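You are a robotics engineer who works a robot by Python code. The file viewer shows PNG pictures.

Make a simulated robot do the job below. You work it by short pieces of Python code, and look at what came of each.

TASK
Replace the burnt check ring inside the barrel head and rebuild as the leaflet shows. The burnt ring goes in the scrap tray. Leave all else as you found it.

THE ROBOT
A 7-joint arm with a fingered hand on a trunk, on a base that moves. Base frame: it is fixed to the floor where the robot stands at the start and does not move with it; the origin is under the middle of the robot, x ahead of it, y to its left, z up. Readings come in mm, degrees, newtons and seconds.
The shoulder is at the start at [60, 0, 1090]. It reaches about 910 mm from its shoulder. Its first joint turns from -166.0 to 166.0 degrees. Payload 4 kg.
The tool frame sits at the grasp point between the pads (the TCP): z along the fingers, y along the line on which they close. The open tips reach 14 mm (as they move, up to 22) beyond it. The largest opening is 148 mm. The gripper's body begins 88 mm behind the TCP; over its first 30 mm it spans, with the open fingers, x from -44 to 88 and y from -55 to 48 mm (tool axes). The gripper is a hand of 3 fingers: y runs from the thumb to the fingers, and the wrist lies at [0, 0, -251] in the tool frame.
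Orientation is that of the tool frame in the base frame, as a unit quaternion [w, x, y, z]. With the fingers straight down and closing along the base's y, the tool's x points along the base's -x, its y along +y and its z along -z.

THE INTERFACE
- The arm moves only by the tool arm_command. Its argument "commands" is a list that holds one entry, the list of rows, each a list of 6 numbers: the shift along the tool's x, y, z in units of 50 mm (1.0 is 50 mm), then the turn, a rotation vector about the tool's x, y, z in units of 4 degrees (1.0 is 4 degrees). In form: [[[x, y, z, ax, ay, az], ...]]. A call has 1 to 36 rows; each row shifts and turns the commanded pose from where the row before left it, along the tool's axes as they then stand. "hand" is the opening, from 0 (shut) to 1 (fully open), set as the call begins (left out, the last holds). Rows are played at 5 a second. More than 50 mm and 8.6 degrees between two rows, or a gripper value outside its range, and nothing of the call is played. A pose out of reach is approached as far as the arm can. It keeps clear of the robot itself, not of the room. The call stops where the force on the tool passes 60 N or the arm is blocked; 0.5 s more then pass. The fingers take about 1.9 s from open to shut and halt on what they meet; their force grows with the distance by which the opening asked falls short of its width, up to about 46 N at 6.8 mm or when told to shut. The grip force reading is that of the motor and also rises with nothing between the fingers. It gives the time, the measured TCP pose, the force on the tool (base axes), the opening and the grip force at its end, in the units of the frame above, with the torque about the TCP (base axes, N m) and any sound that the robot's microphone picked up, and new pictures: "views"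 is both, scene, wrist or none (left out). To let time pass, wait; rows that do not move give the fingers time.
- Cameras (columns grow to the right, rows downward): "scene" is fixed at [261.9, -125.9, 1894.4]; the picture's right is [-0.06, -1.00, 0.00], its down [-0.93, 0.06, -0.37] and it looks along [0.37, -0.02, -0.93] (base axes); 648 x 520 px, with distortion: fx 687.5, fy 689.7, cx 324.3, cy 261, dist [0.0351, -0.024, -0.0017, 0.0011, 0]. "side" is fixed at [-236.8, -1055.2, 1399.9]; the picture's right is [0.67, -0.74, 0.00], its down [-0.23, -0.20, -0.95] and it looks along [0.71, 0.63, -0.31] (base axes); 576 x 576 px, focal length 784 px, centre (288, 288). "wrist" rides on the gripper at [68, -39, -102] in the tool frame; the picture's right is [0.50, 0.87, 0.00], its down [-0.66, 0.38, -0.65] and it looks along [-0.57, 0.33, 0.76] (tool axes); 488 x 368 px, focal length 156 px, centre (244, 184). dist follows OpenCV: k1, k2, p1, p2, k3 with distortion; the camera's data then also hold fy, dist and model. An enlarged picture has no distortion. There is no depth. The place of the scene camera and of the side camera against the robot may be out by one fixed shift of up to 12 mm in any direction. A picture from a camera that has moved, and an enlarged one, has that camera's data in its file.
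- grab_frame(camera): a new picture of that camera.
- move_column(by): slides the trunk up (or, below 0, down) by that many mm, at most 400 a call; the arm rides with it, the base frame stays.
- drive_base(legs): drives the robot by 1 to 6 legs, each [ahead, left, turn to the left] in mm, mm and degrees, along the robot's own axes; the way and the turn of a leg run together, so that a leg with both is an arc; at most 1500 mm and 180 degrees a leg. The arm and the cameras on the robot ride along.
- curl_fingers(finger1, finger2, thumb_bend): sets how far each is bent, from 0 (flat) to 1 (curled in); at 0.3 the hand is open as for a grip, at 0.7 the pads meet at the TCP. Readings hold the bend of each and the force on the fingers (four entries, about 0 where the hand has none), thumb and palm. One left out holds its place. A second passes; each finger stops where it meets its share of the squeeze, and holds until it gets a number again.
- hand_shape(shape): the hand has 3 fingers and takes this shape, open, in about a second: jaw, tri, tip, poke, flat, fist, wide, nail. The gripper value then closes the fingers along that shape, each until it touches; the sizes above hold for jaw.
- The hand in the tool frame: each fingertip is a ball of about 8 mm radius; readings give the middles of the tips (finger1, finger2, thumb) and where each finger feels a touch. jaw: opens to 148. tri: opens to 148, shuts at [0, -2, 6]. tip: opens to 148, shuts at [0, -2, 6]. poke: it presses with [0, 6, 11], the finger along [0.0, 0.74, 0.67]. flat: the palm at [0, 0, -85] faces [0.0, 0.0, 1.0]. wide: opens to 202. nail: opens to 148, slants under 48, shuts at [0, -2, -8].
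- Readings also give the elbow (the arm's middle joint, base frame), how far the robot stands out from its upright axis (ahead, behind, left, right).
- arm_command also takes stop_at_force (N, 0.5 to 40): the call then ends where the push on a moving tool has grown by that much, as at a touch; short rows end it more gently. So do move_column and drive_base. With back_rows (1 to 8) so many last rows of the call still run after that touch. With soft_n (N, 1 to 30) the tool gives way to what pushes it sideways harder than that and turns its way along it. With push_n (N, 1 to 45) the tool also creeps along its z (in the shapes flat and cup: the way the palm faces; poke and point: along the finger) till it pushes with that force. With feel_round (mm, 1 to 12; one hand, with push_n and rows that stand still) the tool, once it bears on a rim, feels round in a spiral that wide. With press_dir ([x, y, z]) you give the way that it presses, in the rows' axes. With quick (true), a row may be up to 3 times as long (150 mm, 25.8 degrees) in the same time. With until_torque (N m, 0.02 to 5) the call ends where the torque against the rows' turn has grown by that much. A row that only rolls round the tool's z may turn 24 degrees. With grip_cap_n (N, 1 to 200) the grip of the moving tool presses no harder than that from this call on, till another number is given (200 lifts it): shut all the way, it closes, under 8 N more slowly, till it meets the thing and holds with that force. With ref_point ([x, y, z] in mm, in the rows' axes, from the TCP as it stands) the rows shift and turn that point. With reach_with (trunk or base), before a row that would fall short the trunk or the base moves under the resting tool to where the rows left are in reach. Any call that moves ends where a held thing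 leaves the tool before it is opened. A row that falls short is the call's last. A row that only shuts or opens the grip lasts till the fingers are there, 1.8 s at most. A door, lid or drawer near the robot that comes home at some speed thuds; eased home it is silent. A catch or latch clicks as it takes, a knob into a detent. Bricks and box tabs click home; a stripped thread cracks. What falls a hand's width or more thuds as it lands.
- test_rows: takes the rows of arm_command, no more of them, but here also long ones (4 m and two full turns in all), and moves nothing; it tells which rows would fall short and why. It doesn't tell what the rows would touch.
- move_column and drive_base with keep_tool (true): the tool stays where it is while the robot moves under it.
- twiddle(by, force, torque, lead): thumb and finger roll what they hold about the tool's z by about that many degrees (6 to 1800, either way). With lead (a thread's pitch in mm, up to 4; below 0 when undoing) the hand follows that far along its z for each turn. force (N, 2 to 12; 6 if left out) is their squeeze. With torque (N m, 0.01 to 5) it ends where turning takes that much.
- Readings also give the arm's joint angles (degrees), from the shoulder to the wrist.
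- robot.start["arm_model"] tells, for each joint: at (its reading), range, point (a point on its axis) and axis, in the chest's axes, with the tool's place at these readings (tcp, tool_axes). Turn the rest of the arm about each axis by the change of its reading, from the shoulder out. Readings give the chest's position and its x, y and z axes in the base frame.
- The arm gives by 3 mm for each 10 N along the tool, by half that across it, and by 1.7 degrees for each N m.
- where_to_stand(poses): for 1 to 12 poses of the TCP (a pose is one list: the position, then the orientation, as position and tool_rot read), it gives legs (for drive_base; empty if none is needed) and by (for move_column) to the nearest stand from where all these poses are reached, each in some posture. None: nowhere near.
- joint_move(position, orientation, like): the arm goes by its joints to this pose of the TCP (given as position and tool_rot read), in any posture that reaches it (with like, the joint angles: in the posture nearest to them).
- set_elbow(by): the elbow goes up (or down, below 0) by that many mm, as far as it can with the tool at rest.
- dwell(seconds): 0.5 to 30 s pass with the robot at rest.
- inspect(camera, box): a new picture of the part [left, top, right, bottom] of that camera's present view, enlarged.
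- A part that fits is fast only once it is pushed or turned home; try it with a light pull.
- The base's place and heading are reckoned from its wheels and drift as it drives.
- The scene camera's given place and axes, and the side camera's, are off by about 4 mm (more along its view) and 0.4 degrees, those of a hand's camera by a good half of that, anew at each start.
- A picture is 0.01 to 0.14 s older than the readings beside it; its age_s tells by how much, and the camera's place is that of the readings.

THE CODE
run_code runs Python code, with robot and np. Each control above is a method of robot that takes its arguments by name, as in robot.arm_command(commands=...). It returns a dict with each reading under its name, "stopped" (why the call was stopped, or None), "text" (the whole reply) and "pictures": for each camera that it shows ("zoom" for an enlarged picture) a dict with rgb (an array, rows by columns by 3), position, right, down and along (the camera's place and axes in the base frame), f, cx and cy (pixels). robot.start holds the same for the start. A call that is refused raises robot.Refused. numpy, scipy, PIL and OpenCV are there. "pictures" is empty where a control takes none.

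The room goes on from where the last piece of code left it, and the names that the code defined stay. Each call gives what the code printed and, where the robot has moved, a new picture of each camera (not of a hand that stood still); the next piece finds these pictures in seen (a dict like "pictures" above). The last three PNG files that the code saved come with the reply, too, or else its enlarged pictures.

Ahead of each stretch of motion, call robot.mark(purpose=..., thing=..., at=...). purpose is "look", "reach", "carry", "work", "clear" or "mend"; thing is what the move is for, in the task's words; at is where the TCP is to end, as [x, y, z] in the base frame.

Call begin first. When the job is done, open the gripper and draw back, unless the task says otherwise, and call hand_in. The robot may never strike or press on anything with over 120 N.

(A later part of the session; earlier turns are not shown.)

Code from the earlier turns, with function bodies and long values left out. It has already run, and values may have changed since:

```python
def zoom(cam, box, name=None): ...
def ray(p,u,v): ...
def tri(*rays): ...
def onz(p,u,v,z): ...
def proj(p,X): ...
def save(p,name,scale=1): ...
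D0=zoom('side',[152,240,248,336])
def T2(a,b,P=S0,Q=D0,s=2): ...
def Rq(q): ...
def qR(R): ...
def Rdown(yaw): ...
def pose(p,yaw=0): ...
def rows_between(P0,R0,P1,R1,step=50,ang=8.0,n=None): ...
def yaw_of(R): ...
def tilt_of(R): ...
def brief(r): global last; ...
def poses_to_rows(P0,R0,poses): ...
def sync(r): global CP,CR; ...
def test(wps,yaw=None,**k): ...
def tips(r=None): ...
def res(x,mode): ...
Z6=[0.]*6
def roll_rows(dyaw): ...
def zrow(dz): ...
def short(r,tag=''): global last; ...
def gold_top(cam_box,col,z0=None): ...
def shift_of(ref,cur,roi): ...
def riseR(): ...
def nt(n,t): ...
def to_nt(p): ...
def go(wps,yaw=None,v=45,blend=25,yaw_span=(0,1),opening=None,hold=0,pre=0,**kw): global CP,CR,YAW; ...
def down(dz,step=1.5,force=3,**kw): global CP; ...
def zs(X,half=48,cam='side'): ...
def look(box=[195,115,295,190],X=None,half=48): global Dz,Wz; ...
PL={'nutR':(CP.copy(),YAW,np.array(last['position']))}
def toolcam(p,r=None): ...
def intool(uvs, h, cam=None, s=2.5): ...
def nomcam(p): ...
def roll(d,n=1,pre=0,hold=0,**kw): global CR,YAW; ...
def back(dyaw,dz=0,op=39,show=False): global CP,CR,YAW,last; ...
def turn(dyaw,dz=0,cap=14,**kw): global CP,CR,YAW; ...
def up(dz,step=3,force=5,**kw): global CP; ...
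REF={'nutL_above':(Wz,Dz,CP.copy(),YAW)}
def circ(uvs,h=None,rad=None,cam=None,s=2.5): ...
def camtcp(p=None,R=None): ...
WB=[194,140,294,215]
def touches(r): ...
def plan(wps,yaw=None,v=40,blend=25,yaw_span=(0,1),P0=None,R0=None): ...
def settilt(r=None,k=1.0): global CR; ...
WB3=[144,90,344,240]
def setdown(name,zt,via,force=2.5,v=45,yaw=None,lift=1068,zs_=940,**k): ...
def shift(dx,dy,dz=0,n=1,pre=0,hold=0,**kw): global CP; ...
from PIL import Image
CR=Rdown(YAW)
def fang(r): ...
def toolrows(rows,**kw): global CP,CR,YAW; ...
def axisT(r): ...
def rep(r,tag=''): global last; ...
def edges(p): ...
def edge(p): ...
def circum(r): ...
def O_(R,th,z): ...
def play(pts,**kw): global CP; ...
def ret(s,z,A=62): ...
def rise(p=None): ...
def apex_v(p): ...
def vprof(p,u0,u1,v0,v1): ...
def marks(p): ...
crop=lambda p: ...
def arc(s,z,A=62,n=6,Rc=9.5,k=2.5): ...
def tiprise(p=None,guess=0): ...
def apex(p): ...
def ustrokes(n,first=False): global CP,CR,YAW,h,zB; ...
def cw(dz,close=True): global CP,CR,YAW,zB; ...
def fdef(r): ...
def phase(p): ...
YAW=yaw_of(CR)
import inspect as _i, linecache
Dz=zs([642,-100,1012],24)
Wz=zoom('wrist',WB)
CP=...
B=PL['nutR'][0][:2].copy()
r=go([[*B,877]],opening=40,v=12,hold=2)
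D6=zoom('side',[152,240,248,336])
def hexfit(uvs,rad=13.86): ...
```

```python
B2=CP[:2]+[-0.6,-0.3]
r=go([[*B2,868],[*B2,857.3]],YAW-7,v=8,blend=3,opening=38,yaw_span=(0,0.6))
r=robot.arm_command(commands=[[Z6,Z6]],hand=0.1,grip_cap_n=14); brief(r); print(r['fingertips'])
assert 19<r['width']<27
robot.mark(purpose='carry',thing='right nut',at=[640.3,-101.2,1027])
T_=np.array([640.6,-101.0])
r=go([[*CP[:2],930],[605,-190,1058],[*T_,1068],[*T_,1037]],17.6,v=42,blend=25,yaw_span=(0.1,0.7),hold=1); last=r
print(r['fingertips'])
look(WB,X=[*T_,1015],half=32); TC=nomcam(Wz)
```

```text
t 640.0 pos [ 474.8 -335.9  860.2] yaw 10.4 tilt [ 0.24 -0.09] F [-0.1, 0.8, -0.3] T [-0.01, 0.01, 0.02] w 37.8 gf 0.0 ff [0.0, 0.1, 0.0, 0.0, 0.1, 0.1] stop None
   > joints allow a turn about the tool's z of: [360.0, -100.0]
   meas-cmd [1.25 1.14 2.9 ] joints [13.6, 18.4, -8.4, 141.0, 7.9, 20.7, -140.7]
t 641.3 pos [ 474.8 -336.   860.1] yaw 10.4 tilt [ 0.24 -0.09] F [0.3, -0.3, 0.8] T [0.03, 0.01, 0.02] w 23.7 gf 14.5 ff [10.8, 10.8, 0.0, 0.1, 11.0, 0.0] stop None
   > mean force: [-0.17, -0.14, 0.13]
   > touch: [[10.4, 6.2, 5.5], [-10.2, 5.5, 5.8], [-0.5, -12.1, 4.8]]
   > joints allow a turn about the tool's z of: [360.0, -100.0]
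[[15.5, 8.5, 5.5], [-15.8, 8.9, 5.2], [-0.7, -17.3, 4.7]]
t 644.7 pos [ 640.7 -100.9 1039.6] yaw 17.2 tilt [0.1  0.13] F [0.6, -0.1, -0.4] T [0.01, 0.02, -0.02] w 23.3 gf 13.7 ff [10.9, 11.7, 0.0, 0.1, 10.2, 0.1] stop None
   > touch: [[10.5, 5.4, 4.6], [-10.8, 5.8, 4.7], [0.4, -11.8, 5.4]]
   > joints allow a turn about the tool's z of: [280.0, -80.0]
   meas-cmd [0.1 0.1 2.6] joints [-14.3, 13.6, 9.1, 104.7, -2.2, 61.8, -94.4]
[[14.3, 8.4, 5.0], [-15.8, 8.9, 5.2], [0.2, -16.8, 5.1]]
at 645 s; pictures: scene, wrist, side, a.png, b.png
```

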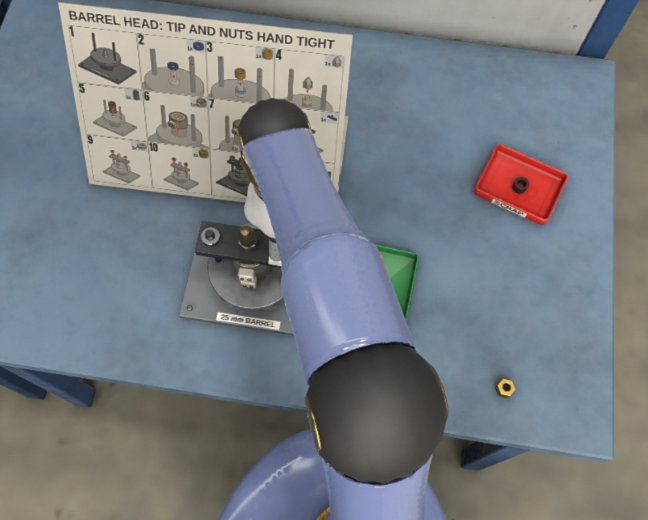

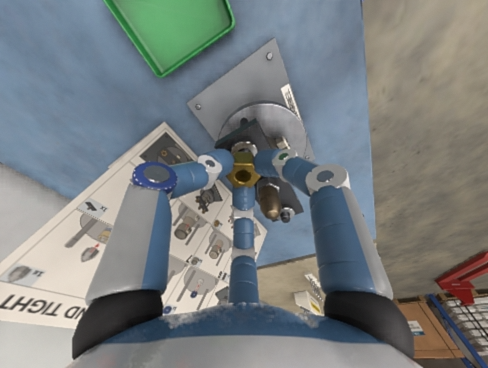

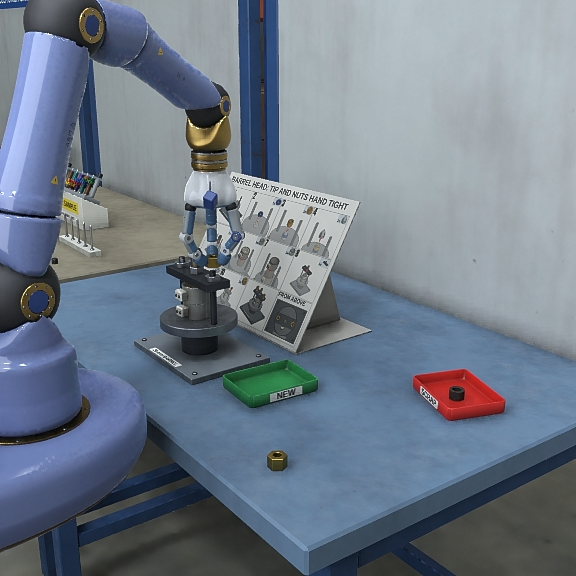

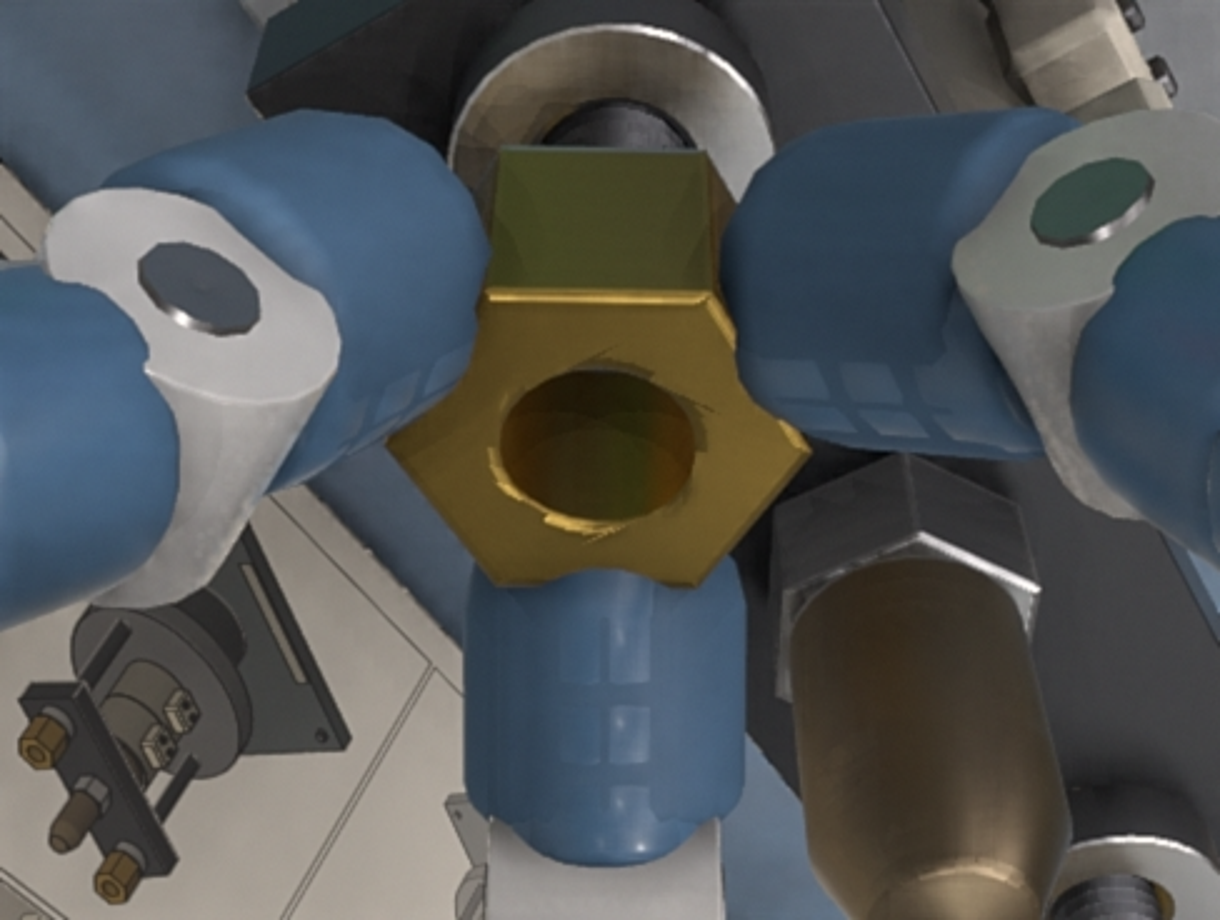

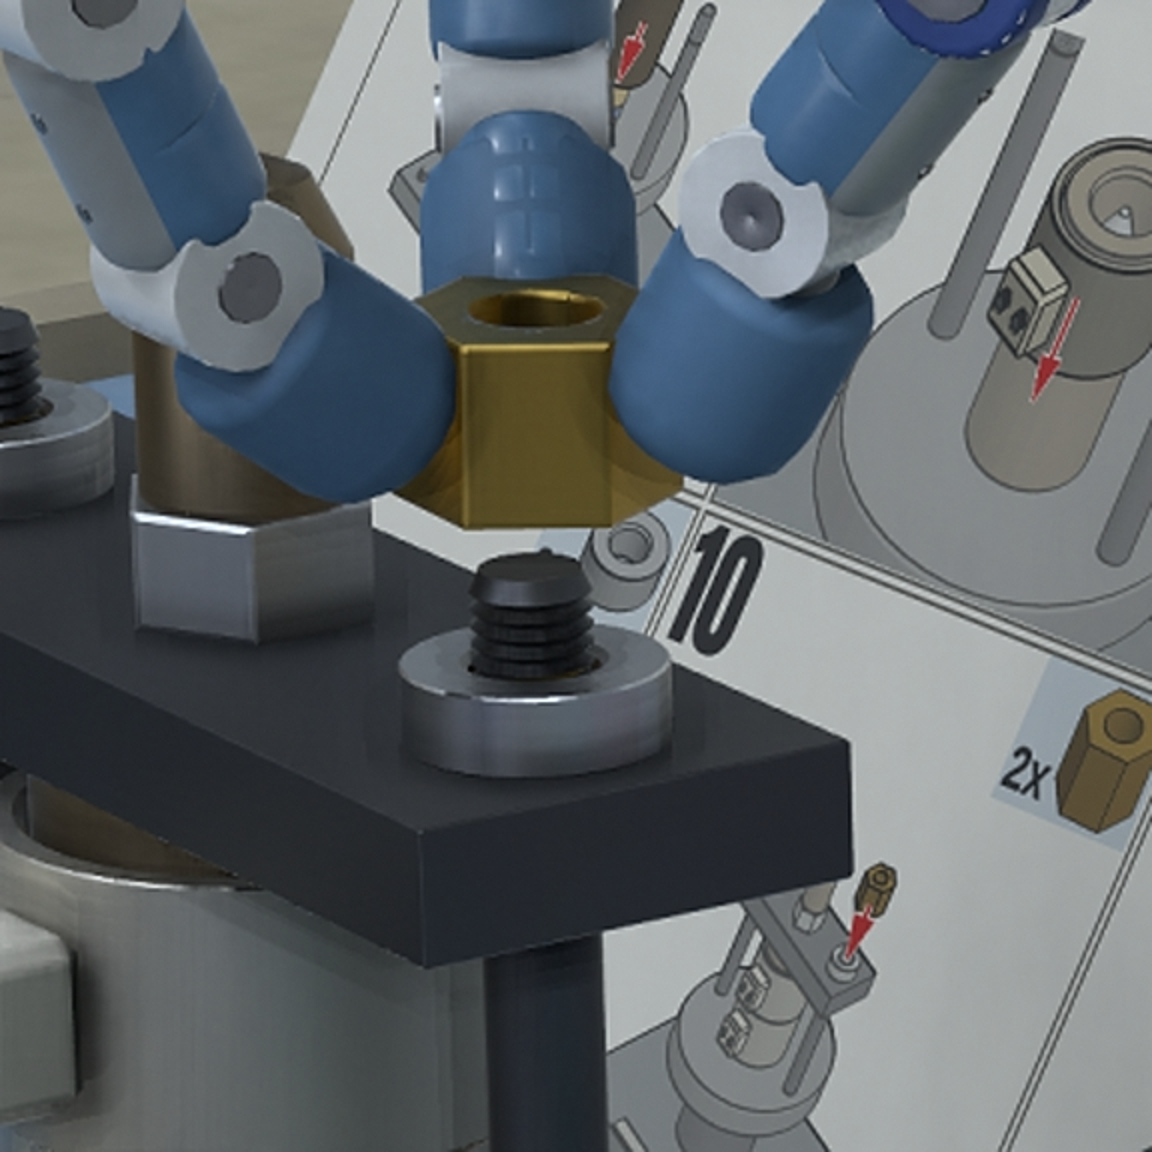

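```python
nutc=[(484,291),(713,293),(811,451),(698,590),(496,586),(386,444)]
wsh=[(449,150),(475,85),(540,38),(608,24),(680,40),(745,85),(774,148)]
hexfit(nutc)
for h1 in (-1,0.5,2):
    Q=intool(nutc,h1); c=CR@Q.mean(0)
    for dz in (35,35.6,36.2):
        o,rr=circ(wsh,h=h1-dz); print('    h1',h1,'dz',dz,'stud-nut',o-c[:2],'nut rad %.2f'%np.linalg.norm(Q-Q.mean(0),axis=1).mean())
a=onz(Dz,535/2,663/2,1004.3); print('washer top from side',a)
for z in (1039,1040,1041): print(z,onz(Dz,536/2,308/2,z)-a)
```

```text
tool xy [ 1.34 -1.57] h 4.58 base offset [-0.8 -1.9] rms 0.11
corner az 16.8 hand should turn by -0.8
tool xy [-1.35  0.87] rad 13.46 base offset [1.02 1.24] rms 0.09
    h1 -1 dz 35 stud-nut [-1.15  0.03] nut rad 14.66
tool xy [-1.65  1.05] rad 13.51 base offset [1.26 1.5 ] rms 0.09
    h1 -1 dz 35.6 stud-nut [-0.92  0.28] nut rad 14.66
tool xy [-1.95  1.22] rad 13.57 base offset [1.49 1.75] rms 0.09
    h1 -1 dz 36.2 stud-nut [-0.68  0.54] nut rad 14.66
tool xy [-0.6   0.44] rad 13.31 base offset [0.44 0.6 ] rms 0.09
    h1 0.5 dz 35 stud-nut [-0.93  0.25] nut rad 14.44
tool xy [-0.9   0.61] rad 13.37 base offset [0.67 0.86] rms 0.09
    h1 0.5 dz 35.6 stud-nut [-0.7  0.5] nut rad 14.44
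tool xy [-1.2   0.79] rad 13.43 base offset [0.91 1.11] rms 0.09
    h1 0.5 dz 36.2 stud-nut [-0.47  0.76] nut rad 14.44
tool xy [0.15 0.  ] rad 13.16 base offset [-0.15 -0.04] rms 0.09
    h1 2 dz 35 stud-nut [-0.72  0.46] nut rad 14.23
tool xy [-0.15  0.18] rad 13.22 base offset [0.09 0.21] rms 0.09
    h1 2 dz 35.6 stud-nut [-0.48  0.72] nut rad 14.23
tool xy [-0.45  0.35] rad 13.28 base offset [0.32 0.47] rms 0.09
    h1 2 dz 36.2 stud-nut [-0.25  0.98] nut rad 14.23
washer top from side [ 640.66  -94.89 1004.3 ]
1039 [ 2.2   0.73 34.7 ]
1040 [-0.24 -1.93 35.7 ]
1041 [-2.68 -4.6  36.7 ]
at 645 s; pictures: none, as the robot has not moved
```

```python
CP[2]=1039.3
d=CR.T@np.array([-1.1,0.8,-2.0])/50
rows=[[*map(float,d),0,0,0]]+[zrow(-1.2)]*10
r=robot.arm_command(commands=[rows],stop_at_force=3.0); last=r
if r['stopped']: CP=np.array([CP[0]-1.1,CP[1]+0.8,r['position'][2]])
else: CP=CP+[-1.1,0.8,-14]
brief(r); print(CP)
look(WB,X=[*T_,1015],half=32); TC=nomcam(Wz)
```

```text
t 647.3 pos [ 638.6  -99.9 1027.3] yaw 17.1 tilt [0.11 0.02] F [-0.5, -0.5, 2.0] T [-0.02, -0.02, 0.0] w 23.3 gf 13.8 ff [11.3, 11.4, 0.1, 0.1, 10.7, 0.1] stop stopped in row 11: the force on the tool changed by as much as was asked; the commanded pose now lies on the row's line, as far along as the tool got
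   > touch: [[10.4, 6.2, 5.2], [-9.6, 6.3, 4.8], [0.2, -11.8, 6.1]]
   > joints allow a turn about the tool's z of: [280.0, -80.0]
   > stopped in row 11: the force on the tool changed by as much as was asked; the commanded pose now lies on the row's line, as far along as the tool got
[ 639.5 -100.2 1027.3]
at 647 s; pictures: scene, wrist, side, a.png, b.png
```

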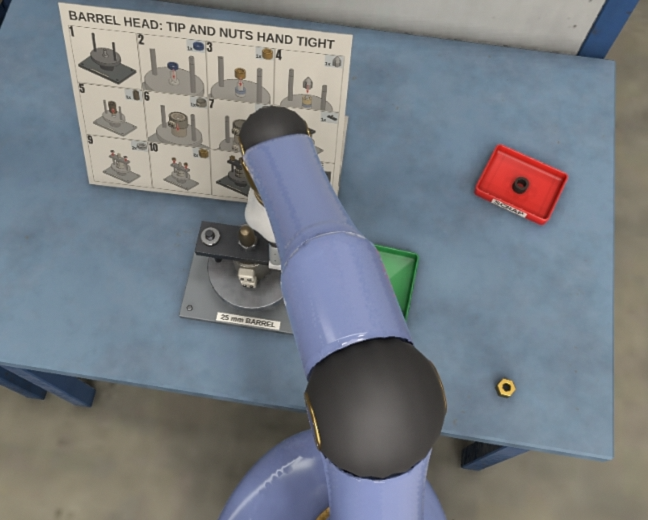

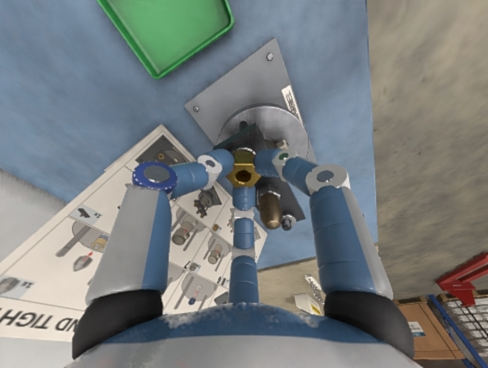

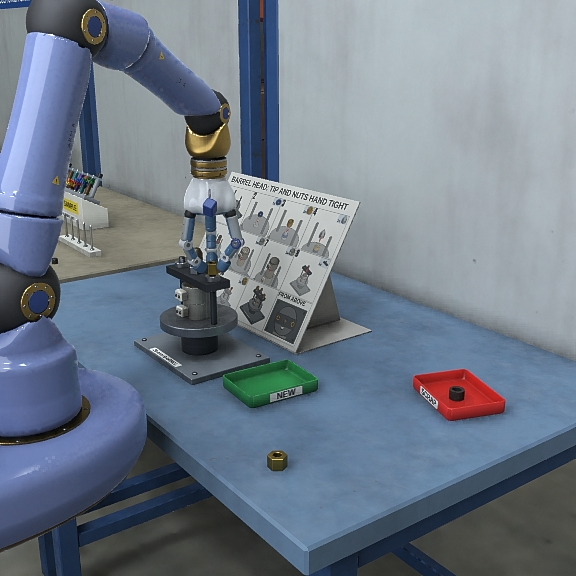

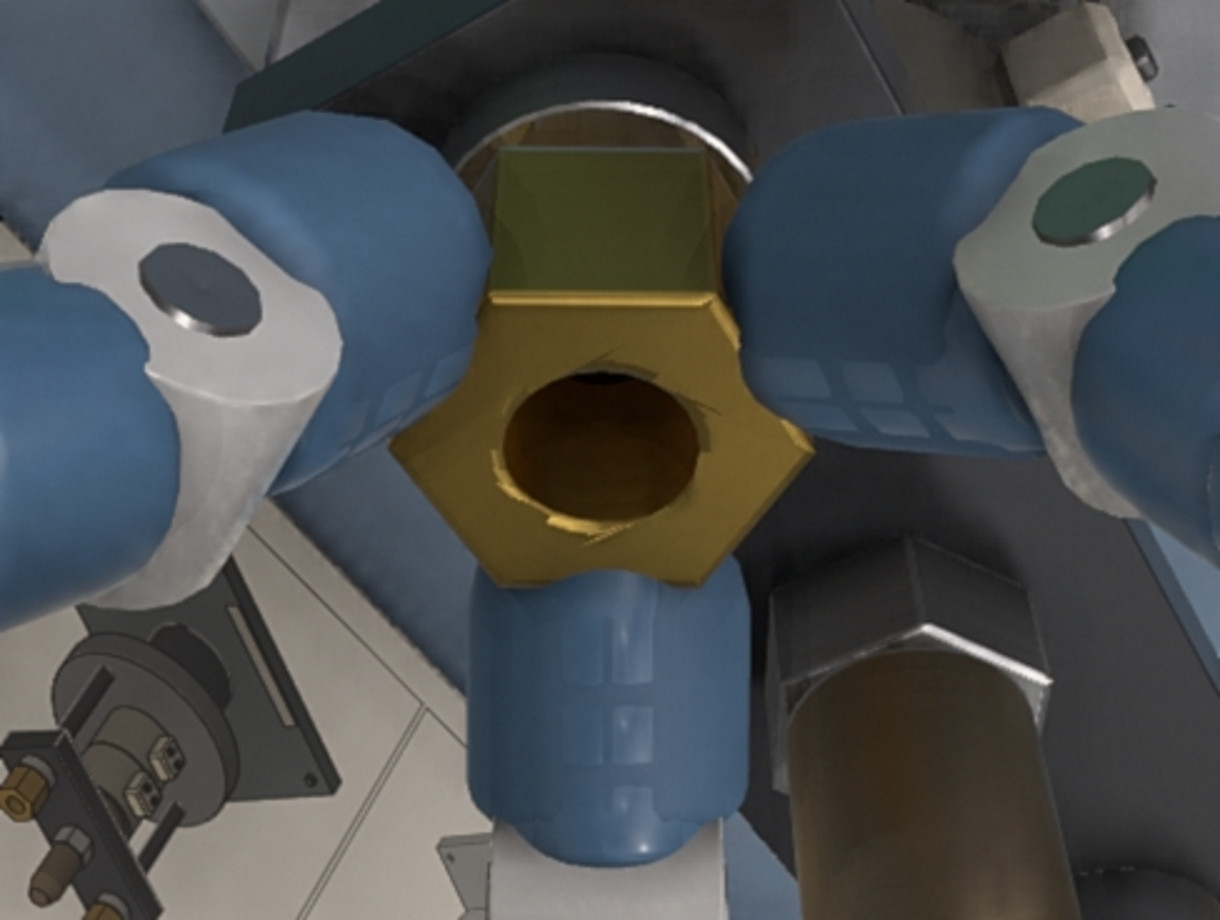

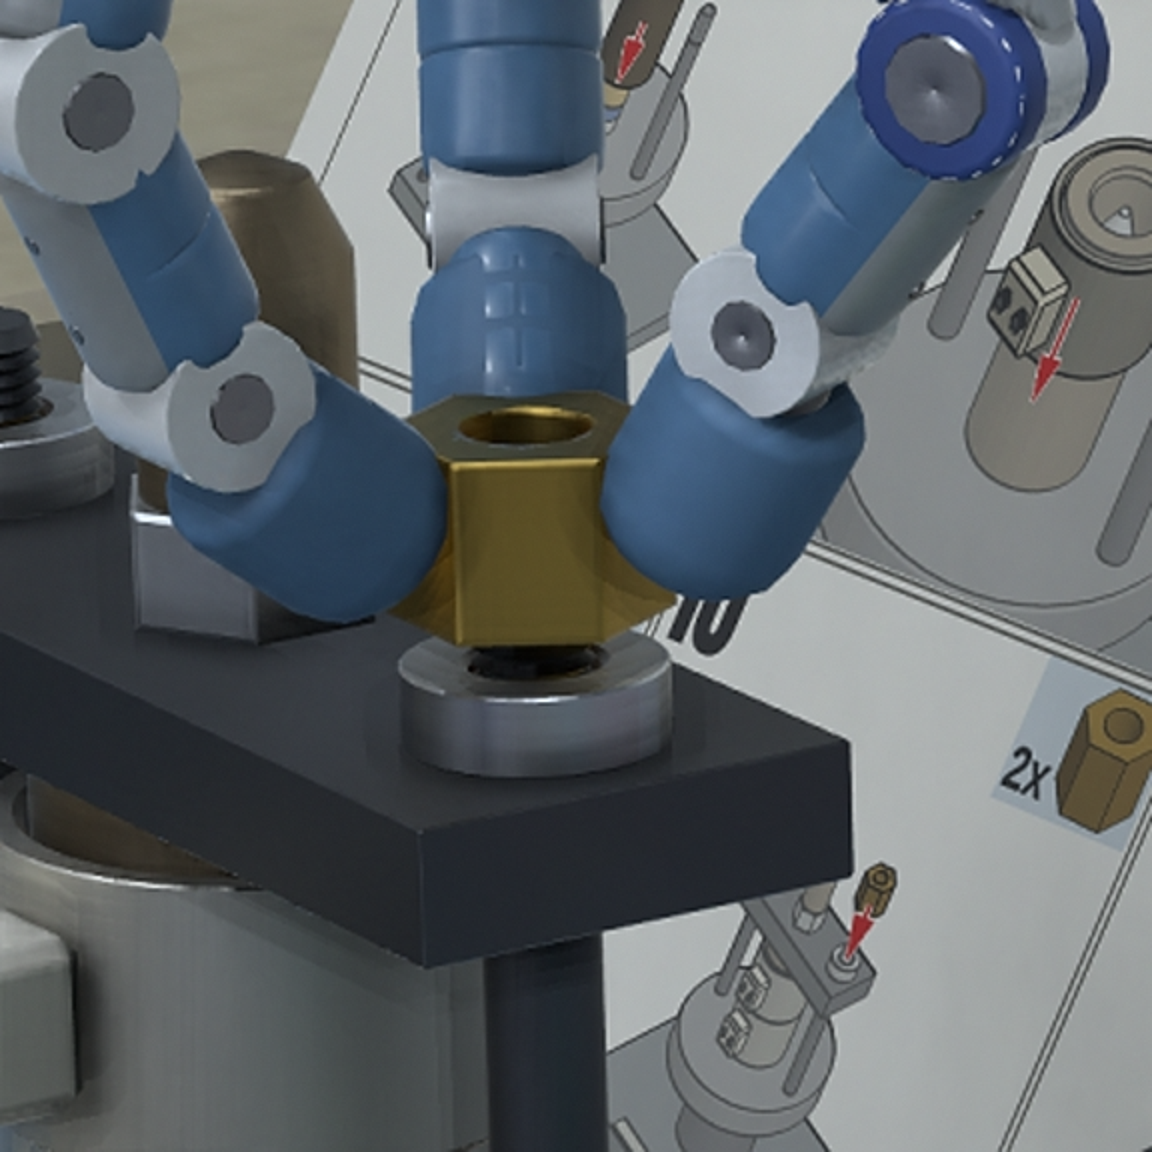

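```python
robot.mark(purpose='work',thing='right nut',at=[639.6,-100.4,1022])
refR=Dz['rgb'].copy(); XR=[*T_,1015]
def sinkR():
    global Dz
    Dz=zs(XR,32); dx,dy,mx=shift_of(refR,Dz['rgb'],(232,200,298,245)); s=dy/5.2/0.96
    print('   nut dx %.2f sink %.2f (%.2f)'%(dx/5.2,s,mx)); return s
r=toolrows([(0,0,-0.15,-8),(0,0,-0.15,-14),(0,0,-0.1,-19),(0,0,-0.1,-19)]); short(r,'turn')
nR=1
for i in range(2):
    r=back(60,-0.9,op=39,show=True); sinkR()
    r=turn(-60,0,cap=14); nR+=1
    if r['stopped']: break
r=back(60,-0.4,op=39,show=True); sinkR()
print(nR,CP,YAW)
look(WB,X=XR,half=32); TC=nomcam(Wz)
```

```text
turn t 648.5 [ 638.8  -99.6 1027.1] yaw -42.8 F [1.5, -0.9, 0.7] T [-0.04, 0.0, 0.06] w 23.6 gf 13.6 ff [11.5, 11.5, 0.1, 0.0, 10.8, 0.0]  
back t 650.6 [ 639.6 -102.5 1025.9] yaw 17.7 F [-0.3, -0.7, -0.1] T [0.01, 0.02, -0.01] w 37.4 gf 0.0 ff [0.1, 0.0, 0.0, 0.0, 0.0, 0.0]  
   nut dx 0.00 sink 0.25 (0.90)
turn t 652.5 [ 639.7 -101.1 1025.8] yaw -42.6 F [-0.2, 0.1, 0.4] T [-0.01, 0.01, 0.01] w 22.8 gf 14.0 ff [11.8, 11.4, 0.0, 0.0, 11.1, 0.0]  
back t 654.6 [ 640.3 -101.6 1026. ] yaw 17.7 F [1.3, -0.1, 0.4] T [-0.01, 0.01, 0.02] w 38.5 gf 0.0 ff [0.1, 0.0, 0.0, 0.0, 0.1, 0.0]  
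   nut dx 0.00 sink 0.56 (0.96)
turn t 657.1 [ 639.6 -101.6 1024.4] yaw -42.6 F [-0.8, -1.7, -0.6] T [-0.02, 0.06, 0.04] w 19.7 gf 9.4 ff [8.1, 7.8, 0.0, 0.0, 10.6, 0.0]  
back t 660.0 [ 640.7 -100.2 1026.4] yaw 17.2 F [-0.4, 0.7, 0.3] T [-0.01, 0.01, -0.02] w 39.3 gf 0.0 ff [0.0, 0.0, 0.0, 0.1, 0.0, 0.0]  
   nut dx 0.19 sink 0.84 (0.94)
3 [ 639.5 -100.2 1024.6] 17.6
at 660 s; pictures: scene, wrist, side, a.png, b.png
```

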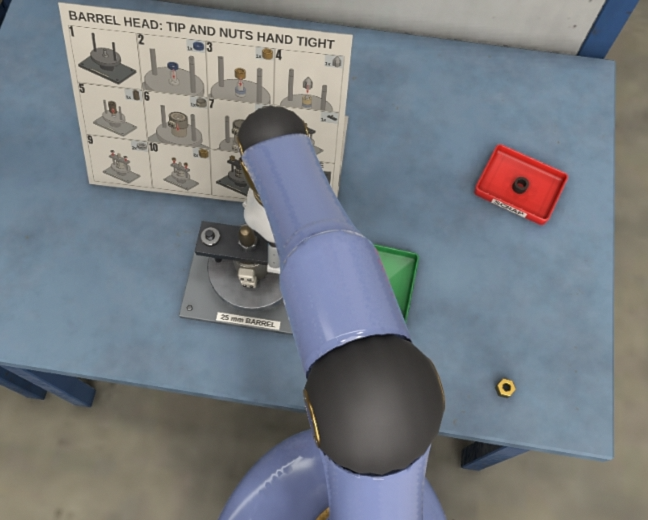

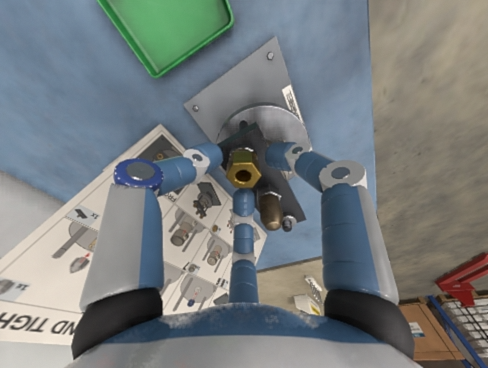

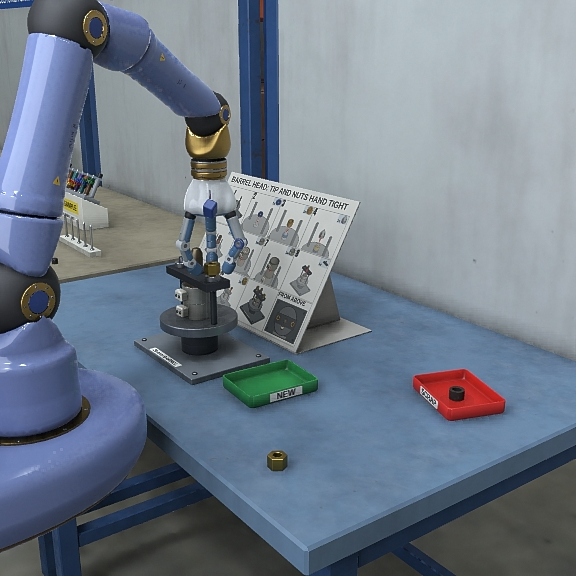

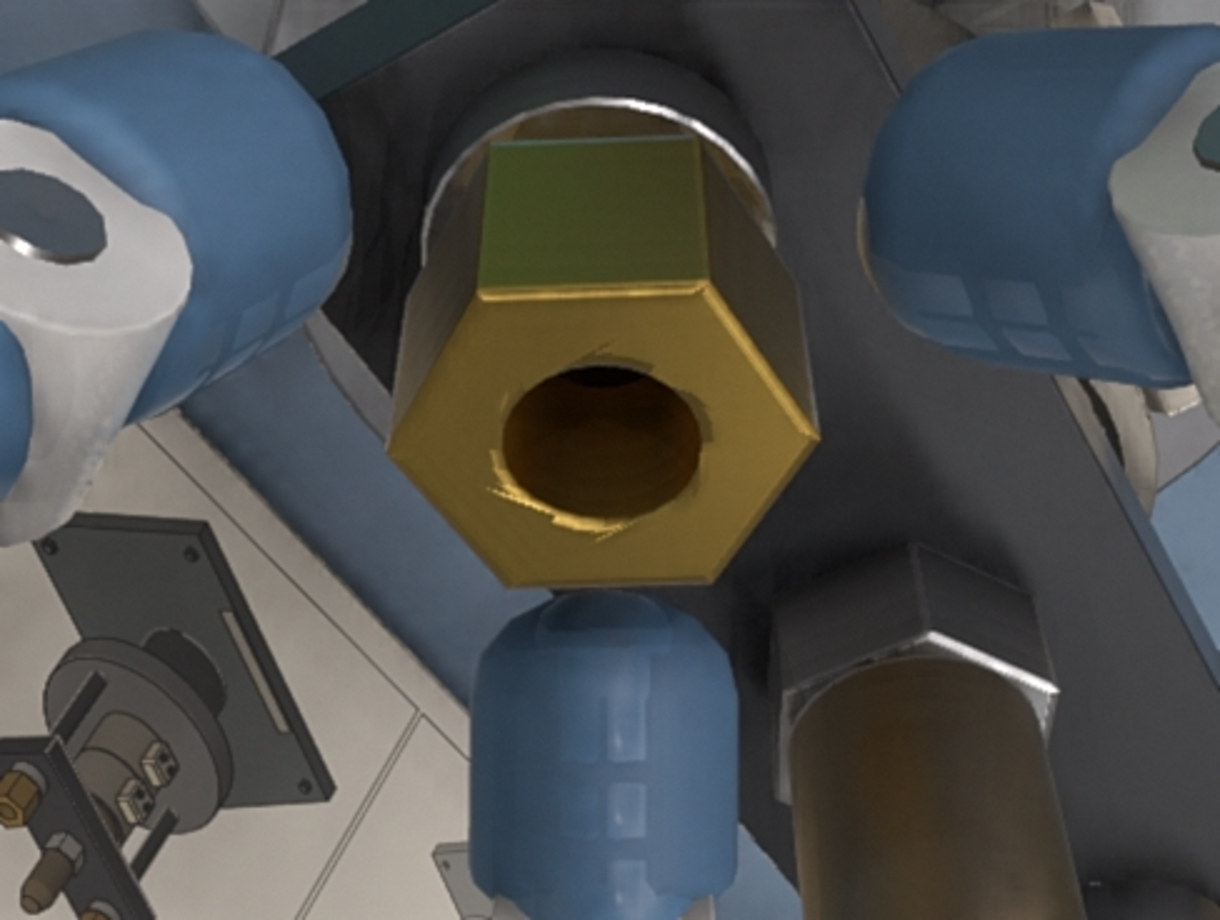

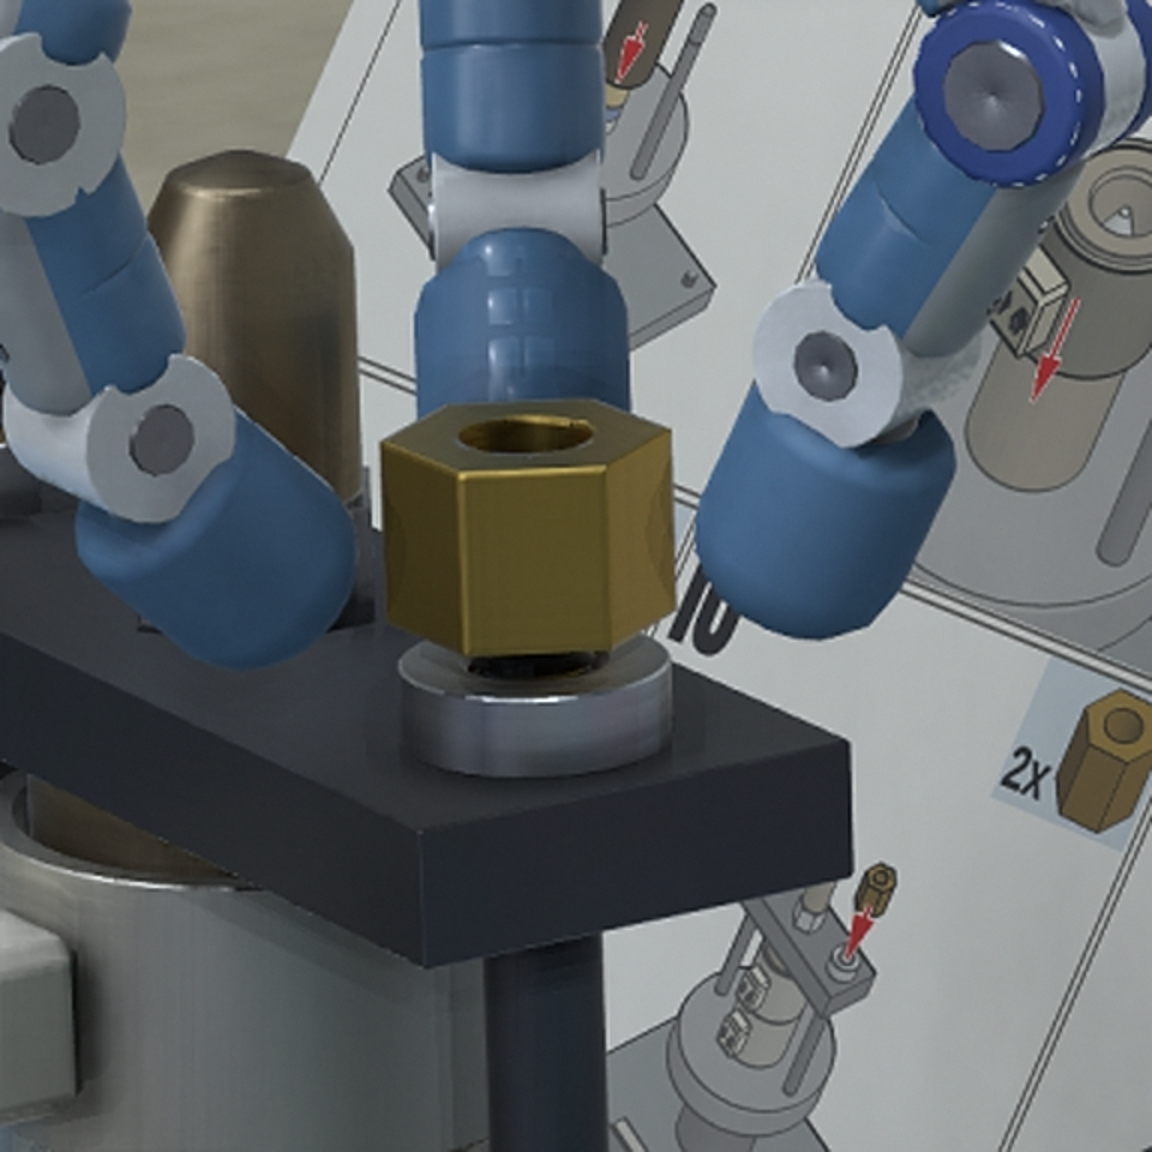

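```python
s0=0.84
for i in range(14):
    r=turn(-60,0,cap=14); nR+=1
    if r['stopped']: break
    r=back(60,-0.33,op=39)
    s=sinkR()
    if r['stopped'] or s-s0<0.12: break
    s0=s
print(nR,CP,YAW,last['position'])
look(WB,X=XR,half=32); TC=nomcam(Wz)
```

```text
turn t 661.9 [ 641.6 -101.  1024.5] yaw -42.9 F [1.2, -2.0, -0.2] T [-0.04, -0.03, 0.06] w 21.2 gf 14.0 ff [11.2, 12.2, 0.0, 0.0, 12.7, 0.1]  
   nut dx 0.19 sink 1.17 (0.96)
turn t 666.1 [ 640.5 -101.8 1023.9] yaw -42.9 F [-0.4, -2.8, 0.3] T [-0.03, 0.0, 0.04] w 23.8 gf 11.6 ff [11.0, 10.4, 0.0, 0.1, 12.0, 0.1]  
   nut dx 0.00 sink 1.45 (0.94)
turn t 669.8 [ 640.3 -101.7 1023.4] yaw -42.7 F [-0.3, -2.0, 0.0] T [-0.02, 0.02, 0.02] w 22.6 gf 14.3 ff [11.2, 10.1, 0.0, 0.1, 11.8, 0.0]  
   nut dx 0.00 sink 1.76 (0.96)
turn t 674.1 [ 641.1  -99.9 1023.3] yaw -42.7 F [-0.9, -0.9, -0.3] T [-0.01, 0.01, 0.02] w 21.5 gf 13.7 ff [11.2, 11.7, 0.0, 0.0, 11.9, 0.0]  
   nut dx 0.00 sink 2.03 (0.89)
turn t 678.1 [ 639.4 -100.4 1025.2] yaw -42.7 F [-0.1, -0.8, 0.0] T [-0.01, -0.02, 0.02] w 23.8 gf 9.7 ff [9.8, 10.4, 0.1, 0.0, 11.1, 0.1]  
   nut dx 0.19 sink 2.35 (0.95)
turn t 682.0 [ 639.5 -100.1 1023.8] yaw -42.8 F [0.0, -0.8, 0.3] T [-0.02, 0.03, 0.04] w 23.6 gf 13.4 ff [10.9, 11.1, 0.0, 0.1, 11.8, 0.0]  
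   nut dx 0.19 sink 2.63 (0.95)
turn t 685.9 [ 640.2  -99.9 1021.4] yaw -42.8 F [0.1, 0.3, -0.9] T [-0.02, 0.03, 0.03] w 22.9 gf 9.9 ff [9.9, 10.4, 0.0, 0.1, 10.2, 0.0]  
   nut dx 0.00 sink 2.88 (0.84)
turn t 690.5 [ 640.5 -102.3 1020.6] yaw -42.7 F [1.5, -0.9, 0.3] T [0.01, 0.01, 0.05] w 23.3 gf 14.1 ff [10.7, 11.4, 0.0, 0.1, 11.2, 0.0]  
   nut dx 0.00 sink 3.18 (0.84)
turn t 694.9 [ 641.  -100.4 1021.1] yaw -42.5 F [1.3, -0.5, -3.1] T [0.0, -0.03, 0.02] w 25.0 gf 14.3 ff [8.2, 9.5, 0.1, 0.0, 9.2, 0.0]  
   nut dx 0.19 sink 3.50 (0.86)
turn t 699.8 [ 640.  -100.3 1020.9] yaw -42.5 F [1.0, -0.5, -2.3] T [0.01, -0.04, 0.01] w 26.3 gf 14.1 ff [9.1, 10.3, 0.0, 0.1, 9.5, 0.0]  
   nut dx 0.19 sink 3.78 (0.78)
turn t 704.1 [ 639.9 -100.1 1021.5] yaw -42.8 F [0.7, 0.2, 1.1] T [-0.02, 0.03, 0.04] w 23.9 gf 10.3 ff [10.3, 11.4, 0.0, 0.0, 11.5, 0.1]  
   nut dx 0.19 sink 4.09 (0.86)
turn t 708.6 [ 639.9 -101.3 1019.9] yaw -42.9 F [-1.0, 2.2, 0.5] T [0.01, 0.01, 0.03] w 25.1 gf 13.6 ff [11.4, 9.7, 0.0, 0.1, 9.4, 0.1]  
   nut dx 0.19 sink 4.38 (0.90)
turn t 712.7 [ 639.  -100.7 1021.3] yaw -42.7 F [0.0, 1.8, 0.3] T [0.04, 0.0, 0.0] w 24.7 gf 14.1 ff [10.9, 10.2, 0.1, 0.0, 9.3, 0.0]  
   nut dx 0.19 sink 4.69 (0.87)
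turn t 716.9 [ 639.7 -101.6 1019.7] yaw -42.8 F [-1.3, -0.4, -1.3] T [-0.02, 0.02, 0.02] w 21.0 gf 14.1 ff [11.3, 10.8, 0.1, 0.1, 12.5, 0.0]  
   nut dx 0.00 sink 4.93 (0.79)
17 [ 639.5  -100.2  1019.98] 17.6 [639.6, -101.4, 1020.0]
at 720 s; pictures: scene, wrist, side, a.png, b.png
```

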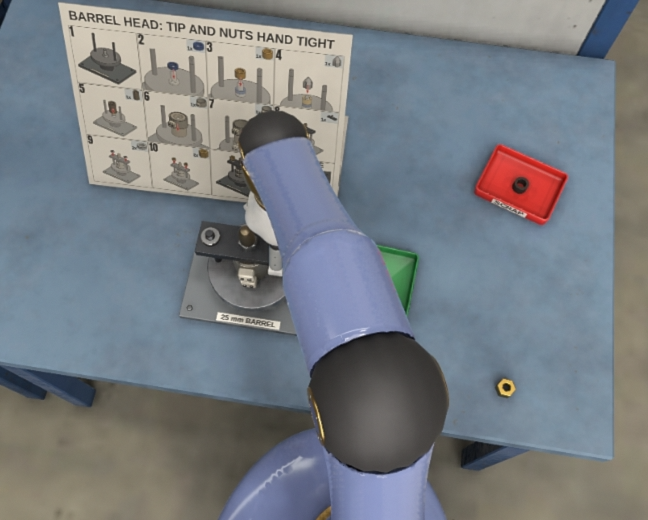

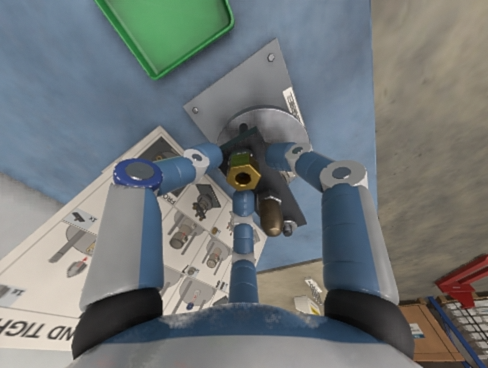

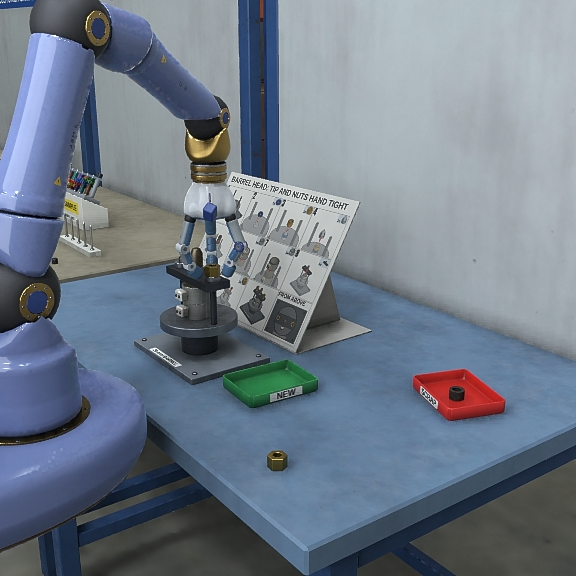

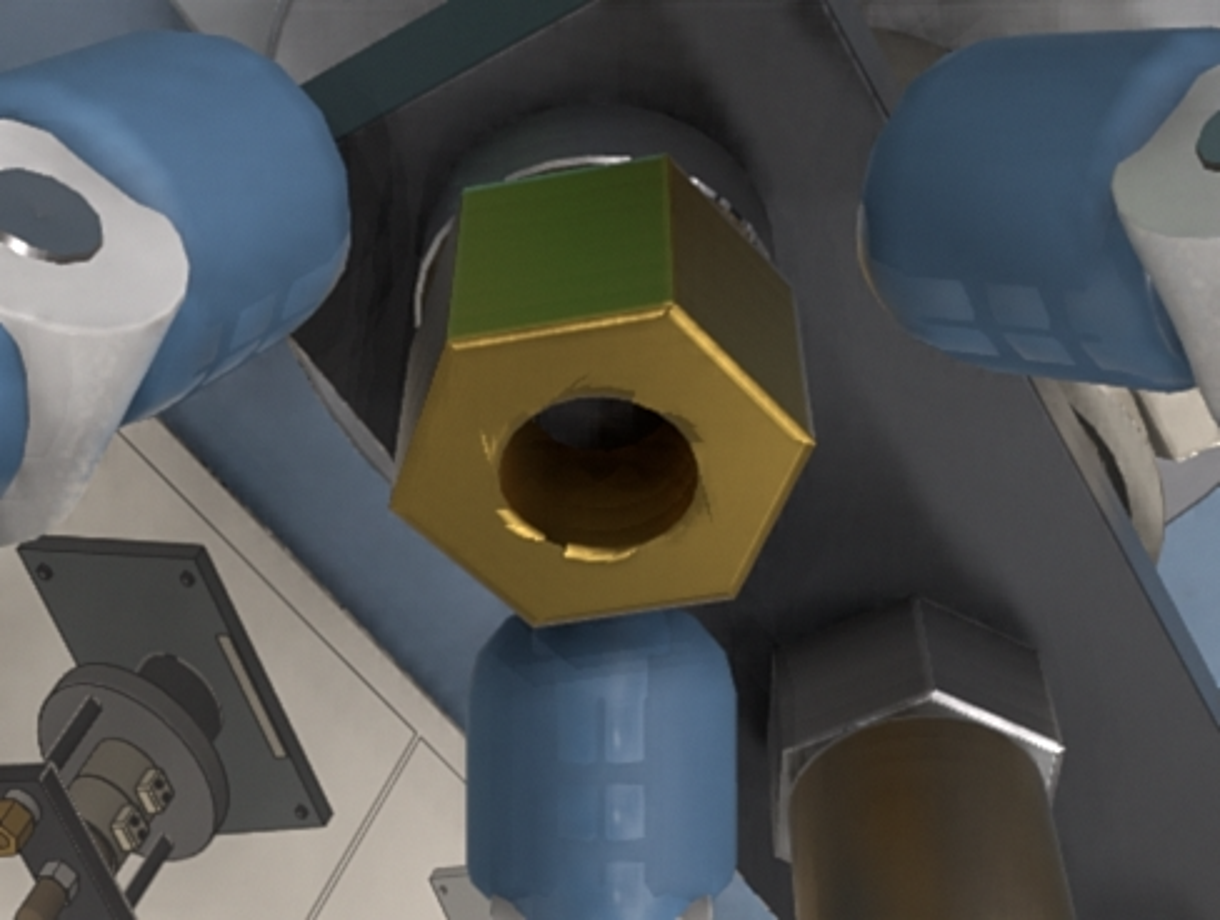

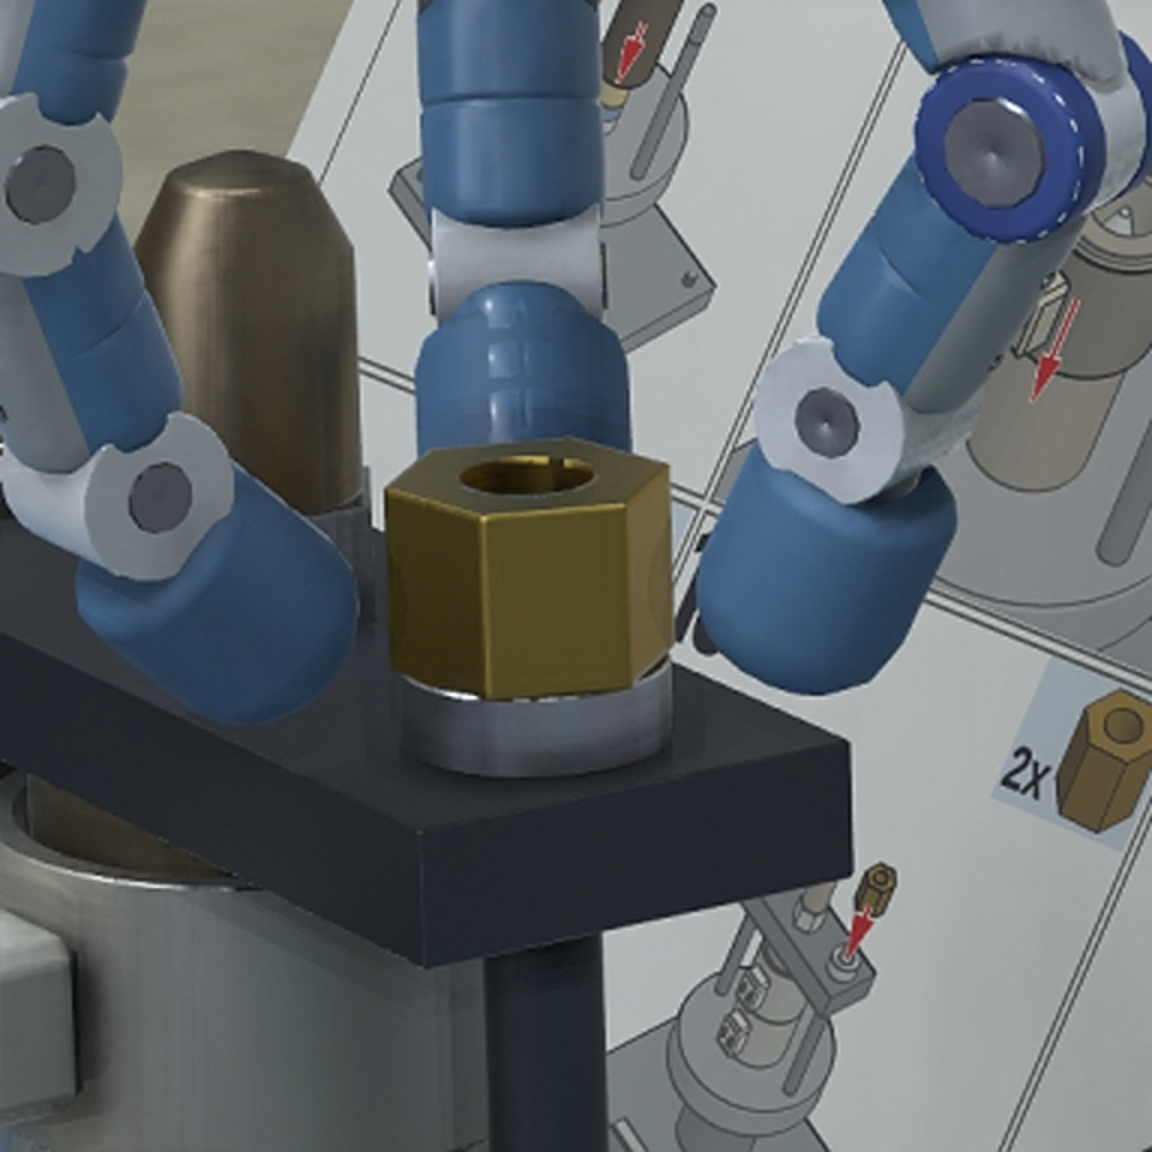

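```python
hexfit([(447,343),(671,301),(816,441),(735,600),(534,628),(389,508)])
r=robot.arm_command(commands=[[Z6]],hand=0.1,grip_cap_n=26); short(r,'grip'); print(r['fingertips'])
r=roll(-30,2); print(r['fingertips'])
r=roll(-30,4,hold=2,until_torque=0.25); print(r['fingertips'])
print(r['text'][-400:])
look(WB,X=XR,half=32); TC=nomcam(Wz)
```

```text
tool xy [ 1.46 -1.51] h 7.51 base offset [-0.93 -1.88] rms 0.07
corner az 28.9 hand should turn by 11.3
grip t 721.4 [ 639.9 -101.5 1019.1] yaw 17.5 F [-1.1, -0.3, -2.0] T [-0.02, 0.0, 0.03] w 24.8 gf 18.3 ff [14.1, 14.1, 0.0, 0.1, 14.5, 0.0]  
[[15.3, 8.0, 3.3], [-15.2, 9.2, 4.2], [-0.4, -17.3, 5.4]]
roll t 722.8 [ 640.1 -101.1 1019.5] yaw -12.4 F [-1.3, -0.6, -2.0] T [0.01, -0.02, -0.03] w 24.2 gf 18.7 ff [13.2, 13.3, 0.1, 0.0, 14.0, 0.0]  
[[15.4, 8.3, 5.1], [-14.8, 7.8, 4.0], [-0.4, -17.8, 4.5]]
roll t 724.1 [ 640.3 -101.1 1019.1] yaw -42.7 F [-3.1, 0.6, -2.7] T [0.01, 0.01, 0.04] w 24.5 gf 25.9 ff [19.4, 19.2, 0.0, 0.1, 21.7, 0.0]  
[[14.6, 8.7, 3.5], [-14.8, 7.8, 4.0], [0.6, -17.2, 3.6]]
ngles: [-19.1, 14.7, 3.8, 106.6, -1.1, 58.6, -35.3]
elbow: [346.1, -163.4, 1406.5]
joints allow a turn about the tool's z of: [220.0, -140.0]
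trunk travel left (down, up): [-526.0, 64.0]
robot x, y, heading: [169.6, -171.0, -11.4]
stands out: [506.0, 343.0, 326.0, 293.0]
chest position: [171.0, -168.5, 1091.5]
chest axes: [[0.9802, -0.198, -0.0003], [0.198, 0.9802, -0.0003], [0.0004, 0.0002, 1.0]]
at 724 s; pictures: scene, wrist, side, a.png, b.png
```

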